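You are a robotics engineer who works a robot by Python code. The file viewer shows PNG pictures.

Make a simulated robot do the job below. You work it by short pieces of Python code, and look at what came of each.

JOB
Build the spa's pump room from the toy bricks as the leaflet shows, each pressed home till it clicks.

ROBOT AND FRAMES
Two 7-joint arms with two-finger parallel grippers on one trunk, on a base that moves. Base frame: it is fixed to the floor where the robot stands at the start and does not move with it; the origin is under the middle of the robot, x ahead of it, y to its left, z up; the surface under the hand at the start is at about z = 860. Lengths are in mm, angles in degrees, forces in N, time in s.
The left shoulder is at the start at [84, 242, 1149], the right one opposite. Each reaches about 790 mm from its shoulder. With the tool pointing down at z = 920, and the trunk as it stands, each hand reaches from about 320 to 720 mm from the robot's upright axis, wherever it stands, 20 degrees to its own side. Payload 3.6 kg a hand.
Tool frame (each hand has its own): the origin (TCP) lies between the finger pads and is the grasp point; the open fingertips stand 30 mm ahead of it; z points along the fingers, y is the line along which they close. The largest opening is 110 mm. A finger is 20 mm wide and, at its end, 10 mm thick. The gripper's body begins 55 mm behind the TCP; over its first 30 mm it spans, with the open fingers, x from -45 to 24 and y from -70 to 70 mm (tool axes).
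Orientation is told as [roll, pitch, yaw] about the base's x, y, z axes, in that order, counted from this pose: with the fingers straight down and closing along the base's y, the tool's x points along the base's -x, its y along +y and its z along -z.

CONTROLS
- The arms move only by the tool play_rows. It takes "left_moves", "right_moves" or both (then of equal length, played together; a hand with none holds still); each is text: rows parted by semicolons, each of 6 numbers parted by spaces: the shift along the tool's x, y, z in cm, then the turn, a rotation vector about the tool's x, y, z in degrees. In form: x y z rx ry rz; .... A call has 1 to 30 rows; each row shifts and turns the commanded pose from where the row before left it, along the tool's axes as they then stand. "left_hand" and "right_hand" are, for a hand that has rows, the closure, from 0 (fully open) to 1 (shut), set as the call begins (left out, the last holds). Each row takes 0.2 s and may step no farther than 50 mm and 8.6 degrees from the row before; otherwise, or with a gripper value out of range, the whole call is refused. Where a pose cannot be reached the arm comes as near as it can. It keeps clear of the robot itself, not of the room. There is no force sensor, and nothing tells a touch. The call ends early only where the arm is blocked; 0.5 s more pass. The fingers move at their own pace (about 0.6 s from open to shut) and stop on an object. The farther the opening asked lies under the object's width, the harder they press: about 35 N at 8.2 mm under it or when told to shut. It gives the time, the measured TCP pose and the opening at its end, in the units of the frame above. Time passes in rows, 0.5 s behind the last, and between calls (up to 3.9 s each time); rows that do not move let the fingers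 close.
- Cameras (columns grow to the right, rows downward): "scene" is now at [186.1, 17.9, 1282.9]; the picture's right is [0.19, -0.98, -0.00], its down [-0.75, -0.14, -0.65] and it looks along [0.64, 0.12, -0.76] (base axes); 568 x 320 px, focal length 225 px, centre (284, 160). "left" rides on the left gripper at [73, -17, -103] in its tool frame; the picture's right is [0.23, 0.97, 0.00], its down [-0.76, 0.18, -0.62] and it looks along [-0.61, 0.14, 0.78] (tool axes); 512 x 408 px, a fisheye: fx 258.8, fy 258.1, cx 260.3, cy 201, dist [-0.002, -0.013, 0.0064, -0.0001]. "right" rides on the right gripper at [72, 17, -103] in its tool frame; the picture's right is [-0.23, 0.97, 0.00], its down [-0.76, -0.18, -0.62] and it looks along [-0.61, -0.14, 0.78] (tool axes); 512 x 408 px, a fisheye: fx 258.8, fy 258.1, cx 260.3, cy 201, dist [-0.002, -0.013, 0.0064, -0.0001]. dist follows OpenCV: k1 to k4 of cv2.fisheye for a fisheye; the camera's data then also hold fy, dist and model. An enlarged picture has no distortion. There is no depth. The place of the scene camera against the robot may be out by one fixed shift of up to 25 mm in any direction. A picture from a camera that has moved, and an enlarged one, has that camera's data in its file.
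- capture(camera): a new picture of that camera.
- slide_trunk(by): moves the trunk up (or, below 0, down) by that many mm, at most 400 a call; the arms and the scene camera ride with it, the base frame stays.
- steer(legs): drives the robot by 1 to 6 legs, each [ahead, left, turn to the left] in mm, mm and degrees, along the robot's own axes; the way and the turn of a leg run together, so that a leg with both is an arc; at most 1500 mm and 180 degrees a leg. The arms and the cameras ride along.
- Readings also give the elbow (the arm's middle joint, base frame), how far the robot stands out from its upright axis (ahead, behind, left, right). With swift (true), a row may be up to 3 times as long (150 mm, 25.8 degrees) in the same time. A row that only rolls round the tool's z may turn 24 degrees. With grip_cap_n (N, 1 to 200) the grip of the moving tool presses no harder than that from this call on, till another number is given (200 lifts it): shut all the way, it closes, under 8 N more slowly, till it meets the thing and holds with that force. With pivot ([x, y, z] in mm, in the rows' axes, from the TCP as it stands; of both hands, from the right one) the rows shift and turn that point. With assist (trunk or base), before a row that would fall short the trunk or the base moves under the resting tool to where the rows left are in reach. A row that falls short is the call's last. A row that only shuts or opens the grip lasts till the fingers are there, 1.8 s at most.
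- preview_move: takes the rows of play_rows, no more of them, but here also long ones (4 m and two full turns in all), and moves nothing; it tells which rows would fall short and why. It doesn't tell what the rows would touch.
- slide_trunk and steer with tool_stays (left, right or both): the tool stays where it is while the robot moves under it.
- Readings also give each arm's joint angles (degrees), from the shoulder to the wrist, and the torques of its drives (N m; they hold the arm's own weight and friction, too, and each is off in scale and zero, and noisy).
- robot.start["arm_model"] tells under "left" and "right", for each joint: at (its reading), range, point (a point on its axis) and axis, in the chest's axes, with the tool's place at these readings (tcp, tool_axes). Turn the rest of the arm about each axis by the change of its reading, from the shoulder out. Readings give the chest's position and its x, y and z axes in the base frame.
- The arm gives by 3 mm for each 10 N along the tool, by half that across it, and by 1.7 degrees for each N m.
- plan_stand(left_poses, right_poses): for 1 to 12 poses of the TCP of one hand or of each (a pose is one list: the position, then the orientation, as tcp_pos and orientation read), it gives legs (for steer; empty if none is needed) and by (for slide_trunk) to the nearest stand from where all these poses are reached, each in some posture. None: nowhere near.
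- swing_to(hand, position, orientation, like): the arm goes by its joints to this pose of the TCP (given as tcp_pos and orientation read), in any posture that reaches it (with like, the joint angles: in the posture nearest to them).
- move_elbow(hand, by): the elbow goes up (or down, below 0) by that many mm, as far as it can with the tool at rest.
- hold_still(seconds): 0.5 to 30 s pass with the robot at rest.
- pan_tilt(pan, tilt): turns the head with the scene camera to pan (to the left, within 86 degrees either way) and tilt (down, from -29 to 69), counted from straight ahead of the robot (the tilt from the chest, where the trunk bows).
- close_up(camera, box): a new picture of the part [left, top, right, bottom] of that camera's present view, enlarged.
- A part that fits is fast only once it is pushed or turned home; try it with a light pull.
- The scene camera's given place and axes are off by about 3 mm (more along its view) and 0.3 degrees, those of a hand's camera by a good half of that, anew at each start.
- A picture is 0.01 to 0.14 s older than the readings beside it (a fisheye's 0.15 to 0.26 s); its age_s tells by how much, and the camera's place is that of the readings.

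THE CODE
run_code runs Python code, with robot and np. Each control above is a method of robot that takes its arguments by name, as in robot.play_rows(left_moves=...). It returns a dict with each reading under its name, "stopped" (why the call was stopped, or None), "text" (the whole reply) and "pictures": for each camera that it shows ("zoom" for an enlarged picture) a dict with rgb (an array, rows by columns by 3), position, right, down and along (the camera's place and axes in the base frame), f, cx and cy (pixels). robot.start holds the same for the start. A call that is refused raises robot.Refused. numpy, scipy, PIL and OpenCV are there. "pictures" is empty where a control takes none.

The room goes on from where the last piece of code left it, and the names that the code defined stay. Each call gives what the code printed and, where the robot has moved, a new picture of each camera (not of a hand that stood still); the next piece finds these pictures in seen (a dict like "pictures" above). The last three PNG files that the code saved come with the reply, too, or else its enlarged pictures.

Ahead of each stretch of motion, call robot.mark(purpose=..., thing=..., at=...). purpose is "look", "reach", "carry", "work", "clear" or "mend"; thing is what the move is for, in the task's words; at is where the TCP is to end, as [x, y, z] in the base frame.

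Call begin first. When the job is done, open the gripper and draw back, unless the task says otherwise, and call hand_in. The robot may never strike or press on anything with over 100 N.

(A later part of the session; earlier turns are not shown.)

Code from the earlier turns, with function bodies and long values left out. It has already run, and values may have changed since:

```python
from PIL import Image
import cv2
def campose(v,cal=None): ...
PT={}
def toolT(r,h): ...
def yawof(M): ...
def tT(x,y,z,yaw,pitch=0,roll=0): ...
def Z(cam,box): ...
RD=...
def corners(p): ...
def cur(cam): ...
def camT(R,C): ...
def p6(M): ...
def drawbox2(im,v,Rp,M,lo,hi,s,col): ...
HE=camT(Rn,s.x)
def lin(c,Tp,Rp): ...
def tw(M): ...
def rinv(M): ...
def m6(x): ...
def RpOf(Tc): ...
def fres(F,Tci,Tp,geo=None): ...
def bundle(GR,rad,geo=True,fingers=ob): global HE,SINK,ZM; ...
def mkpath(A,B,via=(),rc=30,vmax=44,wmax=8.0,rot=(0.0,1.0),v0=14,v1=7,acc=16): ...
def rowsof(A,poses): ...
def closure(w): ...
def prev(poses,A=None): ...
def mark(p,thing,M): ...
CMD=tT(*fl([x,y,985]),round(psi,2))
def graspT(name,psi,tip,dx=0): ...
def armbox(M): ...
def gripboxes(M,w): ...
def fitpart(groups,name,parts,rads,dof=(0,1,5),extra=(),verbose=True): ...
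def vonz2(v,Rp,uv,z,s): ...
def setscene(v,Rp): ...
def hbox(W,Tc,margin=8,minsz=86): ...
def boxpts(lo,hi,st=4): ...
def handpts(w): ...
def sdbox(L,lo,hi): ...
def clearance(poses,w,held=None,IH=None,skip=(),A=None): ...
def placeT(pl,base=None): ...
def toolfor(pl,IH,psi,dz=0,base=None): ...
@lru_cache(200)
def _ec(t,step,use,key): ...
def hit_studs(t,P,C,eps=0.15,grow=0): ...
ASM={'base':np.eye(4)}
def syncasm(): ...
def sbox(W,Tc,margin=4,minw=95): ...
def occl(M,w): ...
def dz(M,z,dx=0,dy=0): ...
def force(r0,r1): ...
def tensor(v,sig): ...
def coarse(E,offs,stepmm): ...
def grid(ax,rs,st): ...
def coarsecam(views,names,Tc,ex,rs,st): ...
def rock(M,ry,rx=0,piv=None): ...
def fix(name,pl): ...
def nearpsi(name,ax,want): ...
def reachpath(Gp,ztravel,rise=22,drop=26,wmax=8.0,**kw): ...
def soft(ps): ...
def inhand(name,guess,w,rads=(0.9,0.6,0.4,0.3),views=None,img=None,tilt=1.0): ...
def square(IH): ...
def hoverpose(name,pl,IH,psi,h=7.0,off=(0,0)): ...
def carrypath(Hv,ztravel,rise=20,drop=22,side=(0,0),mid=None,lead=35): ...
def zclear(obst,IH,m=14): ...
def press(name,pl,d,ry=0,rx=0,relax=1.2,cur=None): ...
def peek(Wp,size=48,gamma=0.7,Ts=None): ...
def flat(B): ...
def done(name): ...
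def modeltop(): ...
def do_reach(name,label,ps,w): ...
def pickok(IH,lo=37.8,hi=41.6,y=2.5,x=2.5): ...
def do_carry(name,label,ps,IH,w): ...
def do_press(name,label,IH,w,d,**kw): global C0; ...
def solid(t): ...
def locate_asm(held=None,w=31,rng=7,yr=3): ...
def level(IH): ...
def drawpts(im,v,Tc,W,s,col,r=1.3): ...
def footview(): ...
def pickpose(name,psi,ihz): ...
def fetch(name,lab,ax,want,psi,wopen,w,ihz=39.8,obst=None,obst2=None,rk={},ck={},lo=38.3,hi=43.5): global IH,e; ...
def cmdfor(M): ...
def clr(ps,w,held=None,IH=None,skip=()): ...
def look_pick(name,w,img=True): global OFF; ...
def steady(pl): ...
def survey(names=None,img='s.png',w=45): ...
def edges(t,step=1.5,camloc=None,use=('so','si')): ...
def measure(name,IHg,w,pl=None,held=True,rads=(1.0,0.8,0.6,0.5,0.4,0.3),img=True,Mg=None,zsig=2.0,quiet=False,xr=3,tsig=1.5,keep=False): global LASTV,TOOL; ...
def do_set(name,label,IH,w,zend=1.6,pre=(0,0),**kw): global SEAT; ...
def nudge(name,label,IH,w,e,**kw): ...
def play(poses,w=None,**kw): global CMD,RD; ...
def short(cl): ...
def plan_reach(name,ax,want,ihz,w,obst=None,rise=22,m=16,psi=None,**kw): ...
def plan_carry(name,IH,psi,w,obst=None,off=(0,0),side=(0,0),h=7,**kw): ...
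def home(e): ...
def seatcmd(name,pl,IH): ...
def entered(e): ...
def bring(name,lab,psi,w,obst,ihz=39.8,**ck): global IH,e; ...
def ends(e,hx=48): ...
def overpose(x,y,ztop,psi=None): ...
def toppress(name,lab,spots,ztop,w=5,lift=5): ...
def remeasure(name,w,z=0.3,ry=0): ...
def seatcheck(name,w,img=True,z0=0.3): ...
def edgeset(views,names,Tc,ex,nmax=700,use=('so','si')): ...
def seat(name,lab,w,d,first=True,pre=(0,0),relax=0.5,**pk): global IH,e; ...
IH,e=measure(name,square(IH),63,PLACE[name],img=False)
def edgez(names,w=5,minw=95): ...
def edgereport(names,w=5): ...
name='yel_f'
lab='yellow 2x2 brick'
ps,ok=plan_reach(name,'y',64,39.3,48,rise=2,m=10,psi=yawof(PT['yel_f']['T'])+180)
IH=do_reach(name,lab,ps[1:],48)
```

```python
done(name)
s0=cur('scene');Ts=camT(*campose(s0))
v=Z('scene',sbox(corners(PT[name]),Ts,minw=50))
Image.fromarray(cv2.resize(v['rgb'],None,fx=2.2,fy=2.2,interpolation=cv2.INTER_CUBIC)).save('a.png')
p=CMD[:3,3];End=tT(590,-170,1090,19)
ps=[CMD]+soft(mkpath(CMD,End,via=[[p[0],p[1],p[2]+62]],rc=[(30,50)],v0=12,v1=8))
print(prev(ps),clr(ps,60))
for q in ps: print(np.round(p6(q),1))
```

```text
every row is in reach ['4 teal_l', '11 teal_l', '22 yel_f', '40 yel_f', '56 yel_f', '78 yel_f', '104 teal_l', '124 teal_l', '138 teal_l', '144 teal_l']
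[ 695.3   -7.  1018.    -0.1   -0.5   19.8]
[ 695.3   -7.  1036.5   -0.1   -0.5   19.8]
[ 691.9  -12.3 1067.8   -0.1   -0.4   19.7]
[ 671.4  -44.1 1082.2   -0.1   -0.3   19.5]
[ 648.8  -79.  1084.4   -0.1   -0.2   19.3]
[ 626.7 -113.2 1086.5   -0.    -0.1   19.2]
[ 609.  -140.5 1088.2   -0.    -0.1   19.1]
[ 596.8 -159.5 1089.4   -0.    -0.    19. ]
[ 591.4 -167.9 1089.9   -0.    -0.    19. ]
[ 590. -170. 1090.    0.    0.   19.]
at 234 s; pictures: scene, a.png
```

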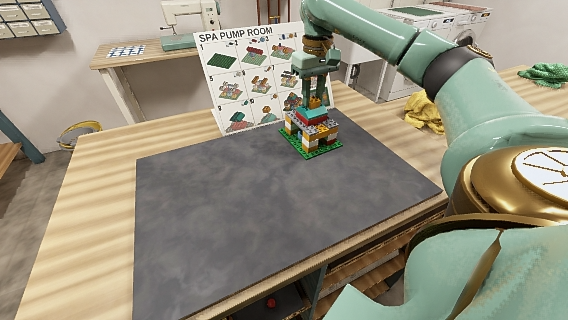

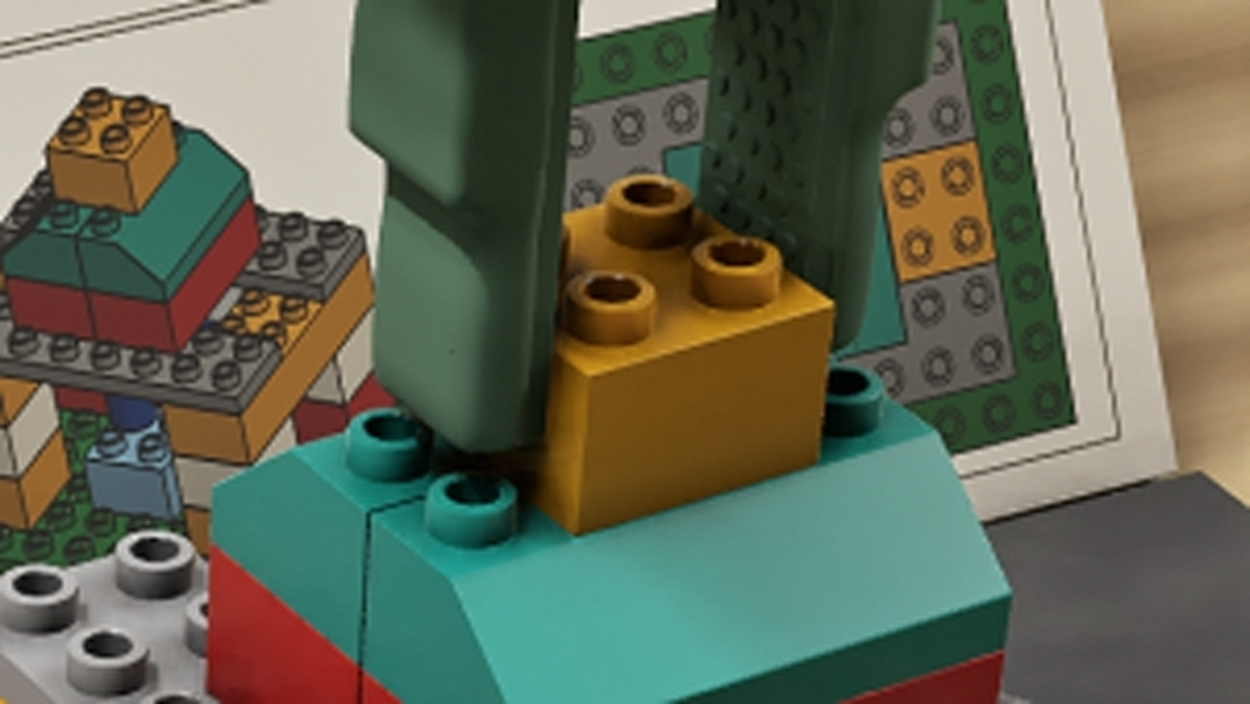

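```python
print(clr(ps,100))
mark('clear',lab,End);play(ps,w=100)
Vs,Ts=survey(w=100,img='s.png')
v=Z('scene',[185,15,345,140]);Image.fromarray(cv2.resize(v['rgb'],None,fx=3,fy=3,interpolation=cv2.INTER_CUBIC)).save('a.png')
Th=toolT(RD,'right')@HE
Wa=np.concatenate([corners(PT[n]) for n in ASM])
v=Z('right',hbox(Wa,Th,margin=8));Image.fromarray(cv2.resize(v['rgb'],None,fx=2,fy=2,interpolation=cv2.INTER_CUBIC)).save('b.png')
```

```text
['19 teal_l', '23 teal_l', '38 yel_f', '48 yel_f', '56 yel_f', '77 yel_f', '102 yel_f', '121 teal_l', '134 teal_l', '139 teal_l']
t 237.1 rows 10 stop None err [-0.38 -0.13 -1.6 ] w 100.2
red_n1 top 0.00(0) foot 0.00(0) | red_fl top 0.37(73) foot 0.22(99) | lblue top 0.59(50) foot 0.13(36) | rnd top 0.00(0) foot 0.00(0) | yel_n top -0.03(90) foot -0.14(72) | yel_r top 0.19(90) foot -0.05(90) | win top 0.00(0) foot -0.16(11) | wh_f top 0.00(0) foot 0.00(0) | wh_1 top 0.78(84) foot -0.53(90) | wh_2 top 1.18(45) foot -0.13(73) | wh_3 top 1.15(90) foot -0.31(90) | y6_l top -0.09(90) foot 0.28(84) | y6_m top 0.08(238) foot 0.61(181) | gr_r top 0.33(238) foot 0.41(100) | gr_l top 0.05(573) foot -0.20(292) | red_fr top 0.43(90) foot 0.15(90) | red_n2 top 0.49(268) foot 0.38(145) | teal_r top 0.11(170) foot -0.07(90) | teal_l top 0.62(589) foot -0.01(268) | yel_f top 0.22(358) foot 0.37(178) |
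at 237 s; pictures: scene, right, s.png, a.png, b.png
```

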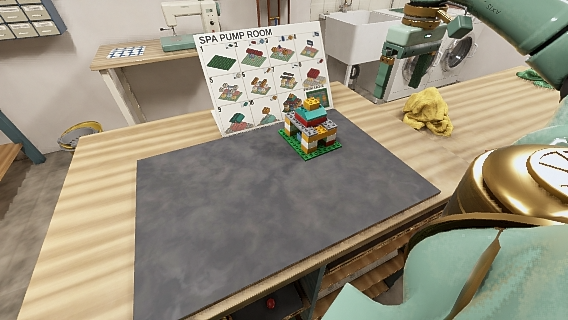

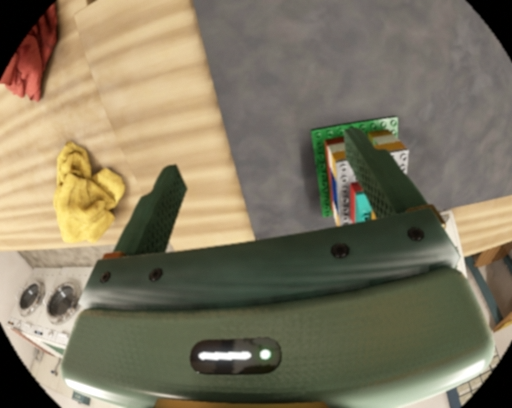

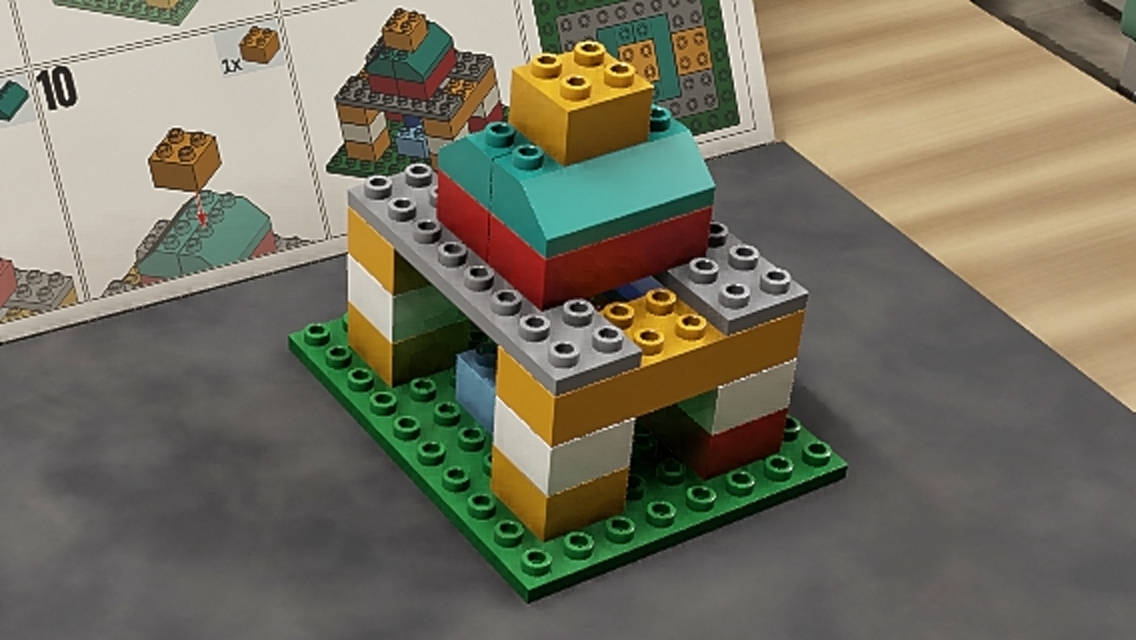

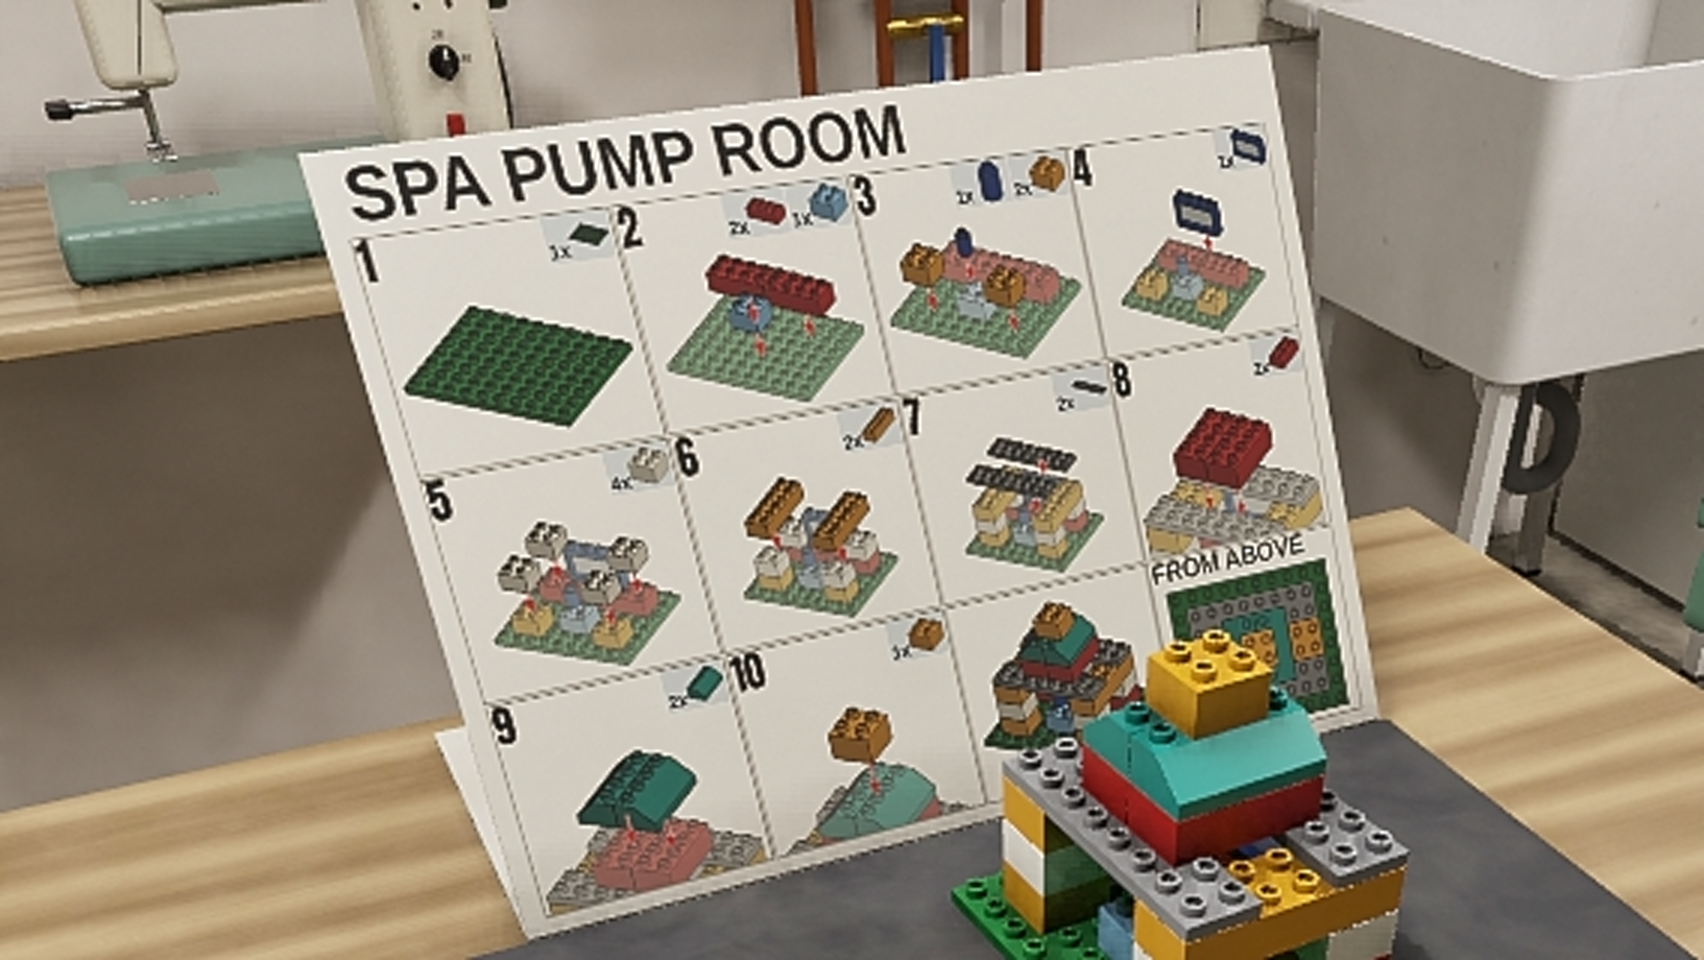

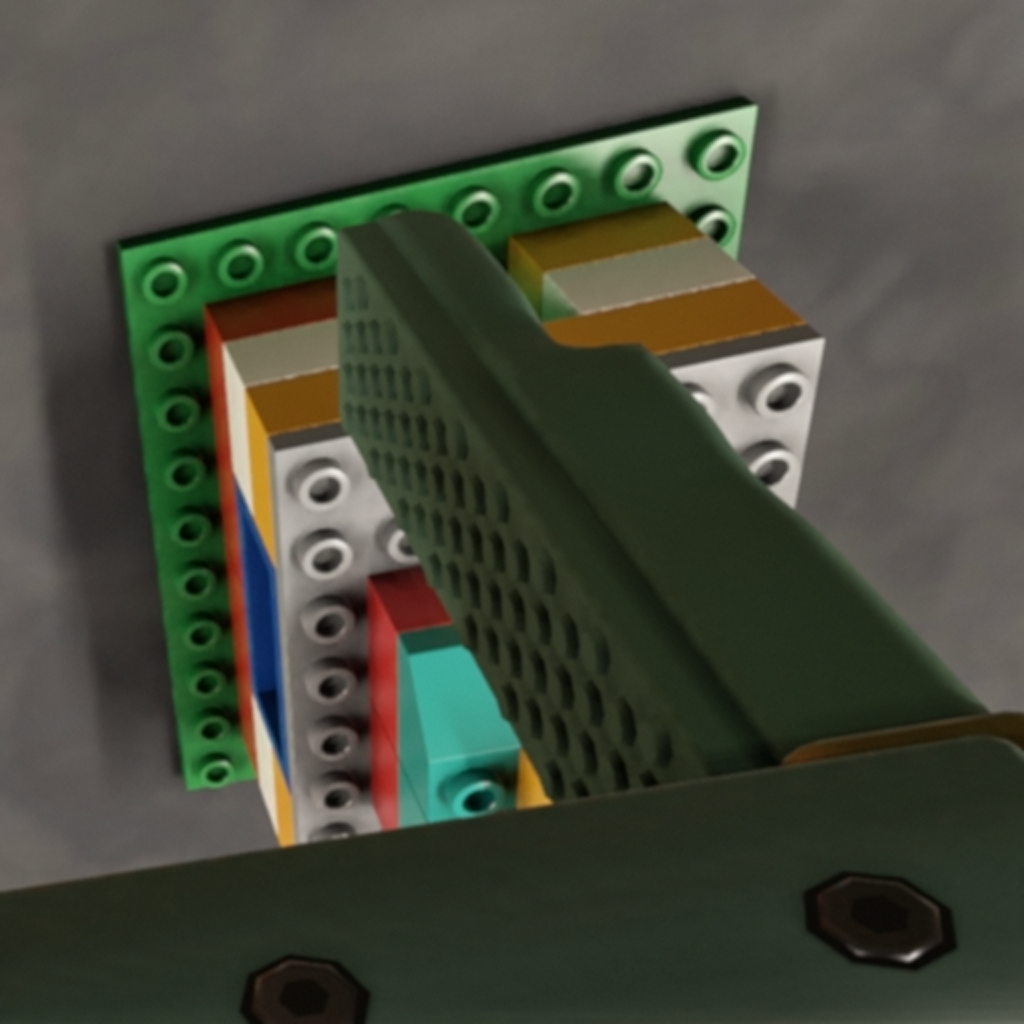

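```python
for fn,box in (('a.png',[276,112,326,146]),('b.png',[296,122,346,162]),('c.png',[290,92,336,128])):
    v=Z('scene',box);Image.fromarray(cv2.resize(v['rgb'],None,fx=2.2,fy=2.2,interpolation=cv2.INTER_CUBIC)).save(fn)
_=edgereport(['yel_n','yel_r','wh_1','wh_3','wh_2','red_fl','y6_l','y6_m','gr_l','gr_r','red_fr','red_n2','teal_r','teal_l','yel_f'],w=100)
```

```text
dict_keys(['v', 'name', 'P', 'K', 'q', 'n', 'w', 'pxmm', 'tot'])
yel_n x=32,h0: 0.10(38) x=32,h19: 0.08(63) y=48,h0: -0.39(63) y=48,h19: -0.17(63)
yel_r x=-64,h0: -0.12(63) x=-64,h19: -0.20(63) y=48,h0: -0.40(63) y=48,h19: -0.01(63)
wh_1 x=32,h0: -0.40(63) x=32,h19: 0.52(31) y=48,h0: -0.67(63) y=48,h19: 0.85(63)
wh_3 x=-64,h0: -0.69(63) x=-64,h19: 0.82(63) y=48,h0: -0.50(63) y=48,h19: 0.83(63)
wh_2 x=-64,h0: -0.48(63) x=-64,h19: 0.83(63) y=-16,h0: -0.24(40)
red_fl x=-64,h0: -0.01(63) x=-64,h19: 0.02(63) y=-16,h0: -0.04(77) y=-16,h19: 0.28(40)
y6_l x=32,h0: 0.12(30) y=48,h0: 0.35(63) y=48,h19: -0.41(63)
y6_m x=-64,h0: 0.27(191) x=-64,h19: -0.38(191) x=-32,h19: 0.08(27) y=48,h0: 0.34(63) y=48,h19: -0.38(62)
gr_l x=-64,h0: 0.37(63) x=-64,h6: 0.00(63) x=64,h6: 0.23(29) y=16,h6: 0.05(55) y=48,h0: -0.30(253) y=48,h6: -0.14(255)
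gr_r x=-64,h0: 0.40(63) x=-64,h6: -0.03(63) y=-48,h6: 0.08(61) y=-16,h0: 0.03(72) y=-16,h6: 0.09(64)
red_fr y=32,h0: 0.11(63) y=32,h19: 0.18(63)
red_n2 x=-32,h0: 0.16(104) x=-32,h19: 0.02(127) y=32,h0: 0.05(63) y=32,h19: 0.13(63)
teal_r x=0,h19: -0.48(15) x=16,h19: 0.53(14) y=32,h0: -0.31(63)
teal_l x=-32,h0: -0.37(127) x=-32,h7: 0.19(127) x=-16,h19: 0.51(127) x=0,h19: -0.36(15) y=32,h0: -0.35(63)
yel_f x=-16,h0: 0.04(63) x=-16,h19: 0.08(63) x=16,h19: -0.12(30) y=-16,h19: 0.07(39) y=16,h0: -0.15(51) y=16,h19: -0.09(63)
at 237 s; pictures: a.png, b.png, c.png
```

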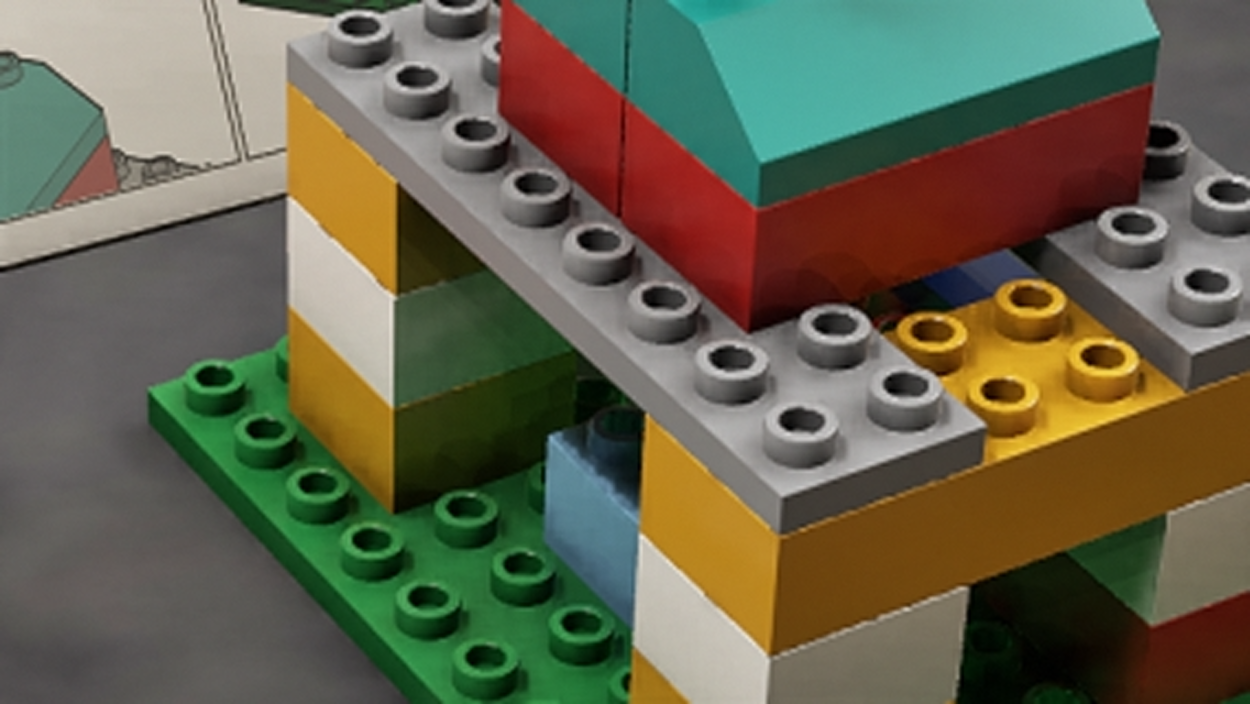

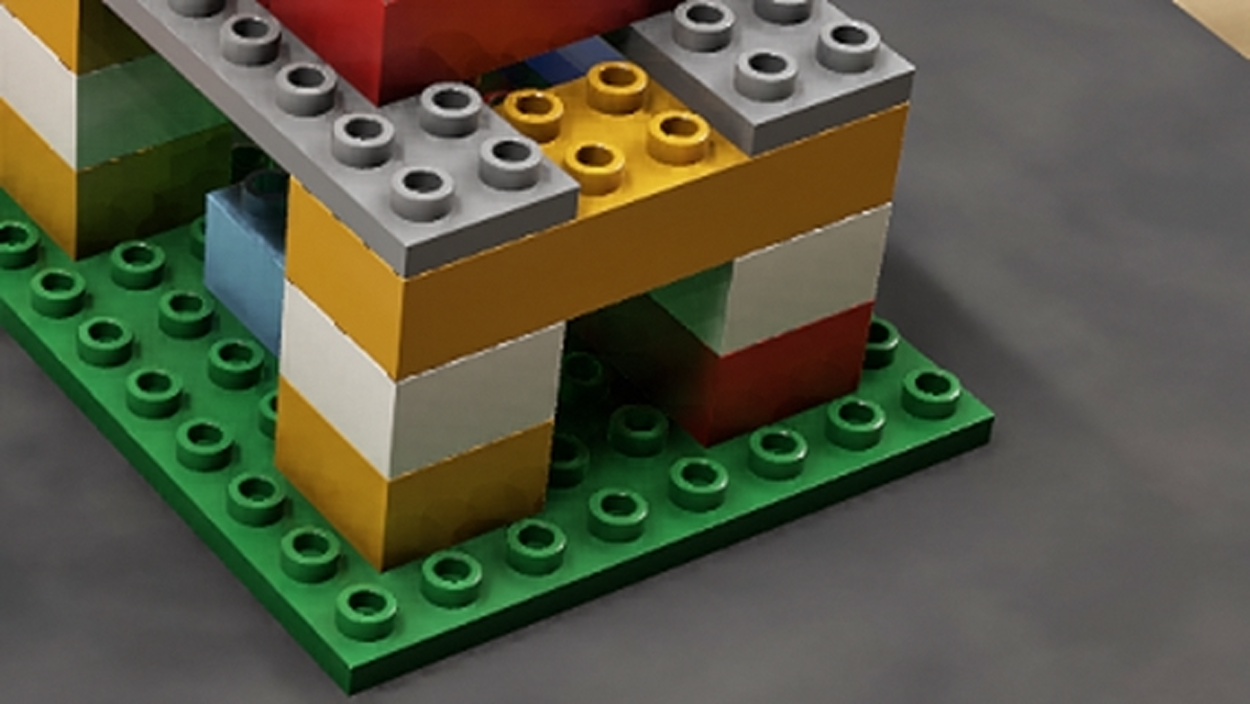

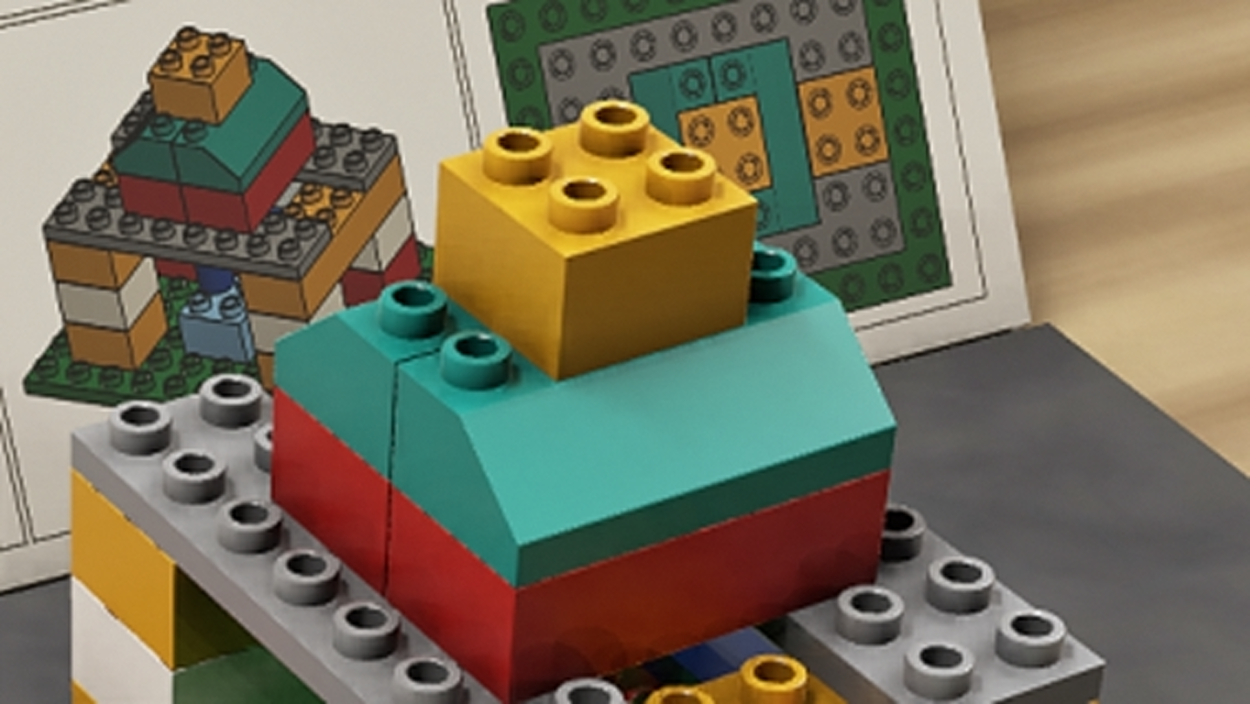

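Request:
hand_in()

```text
Handed in.
```

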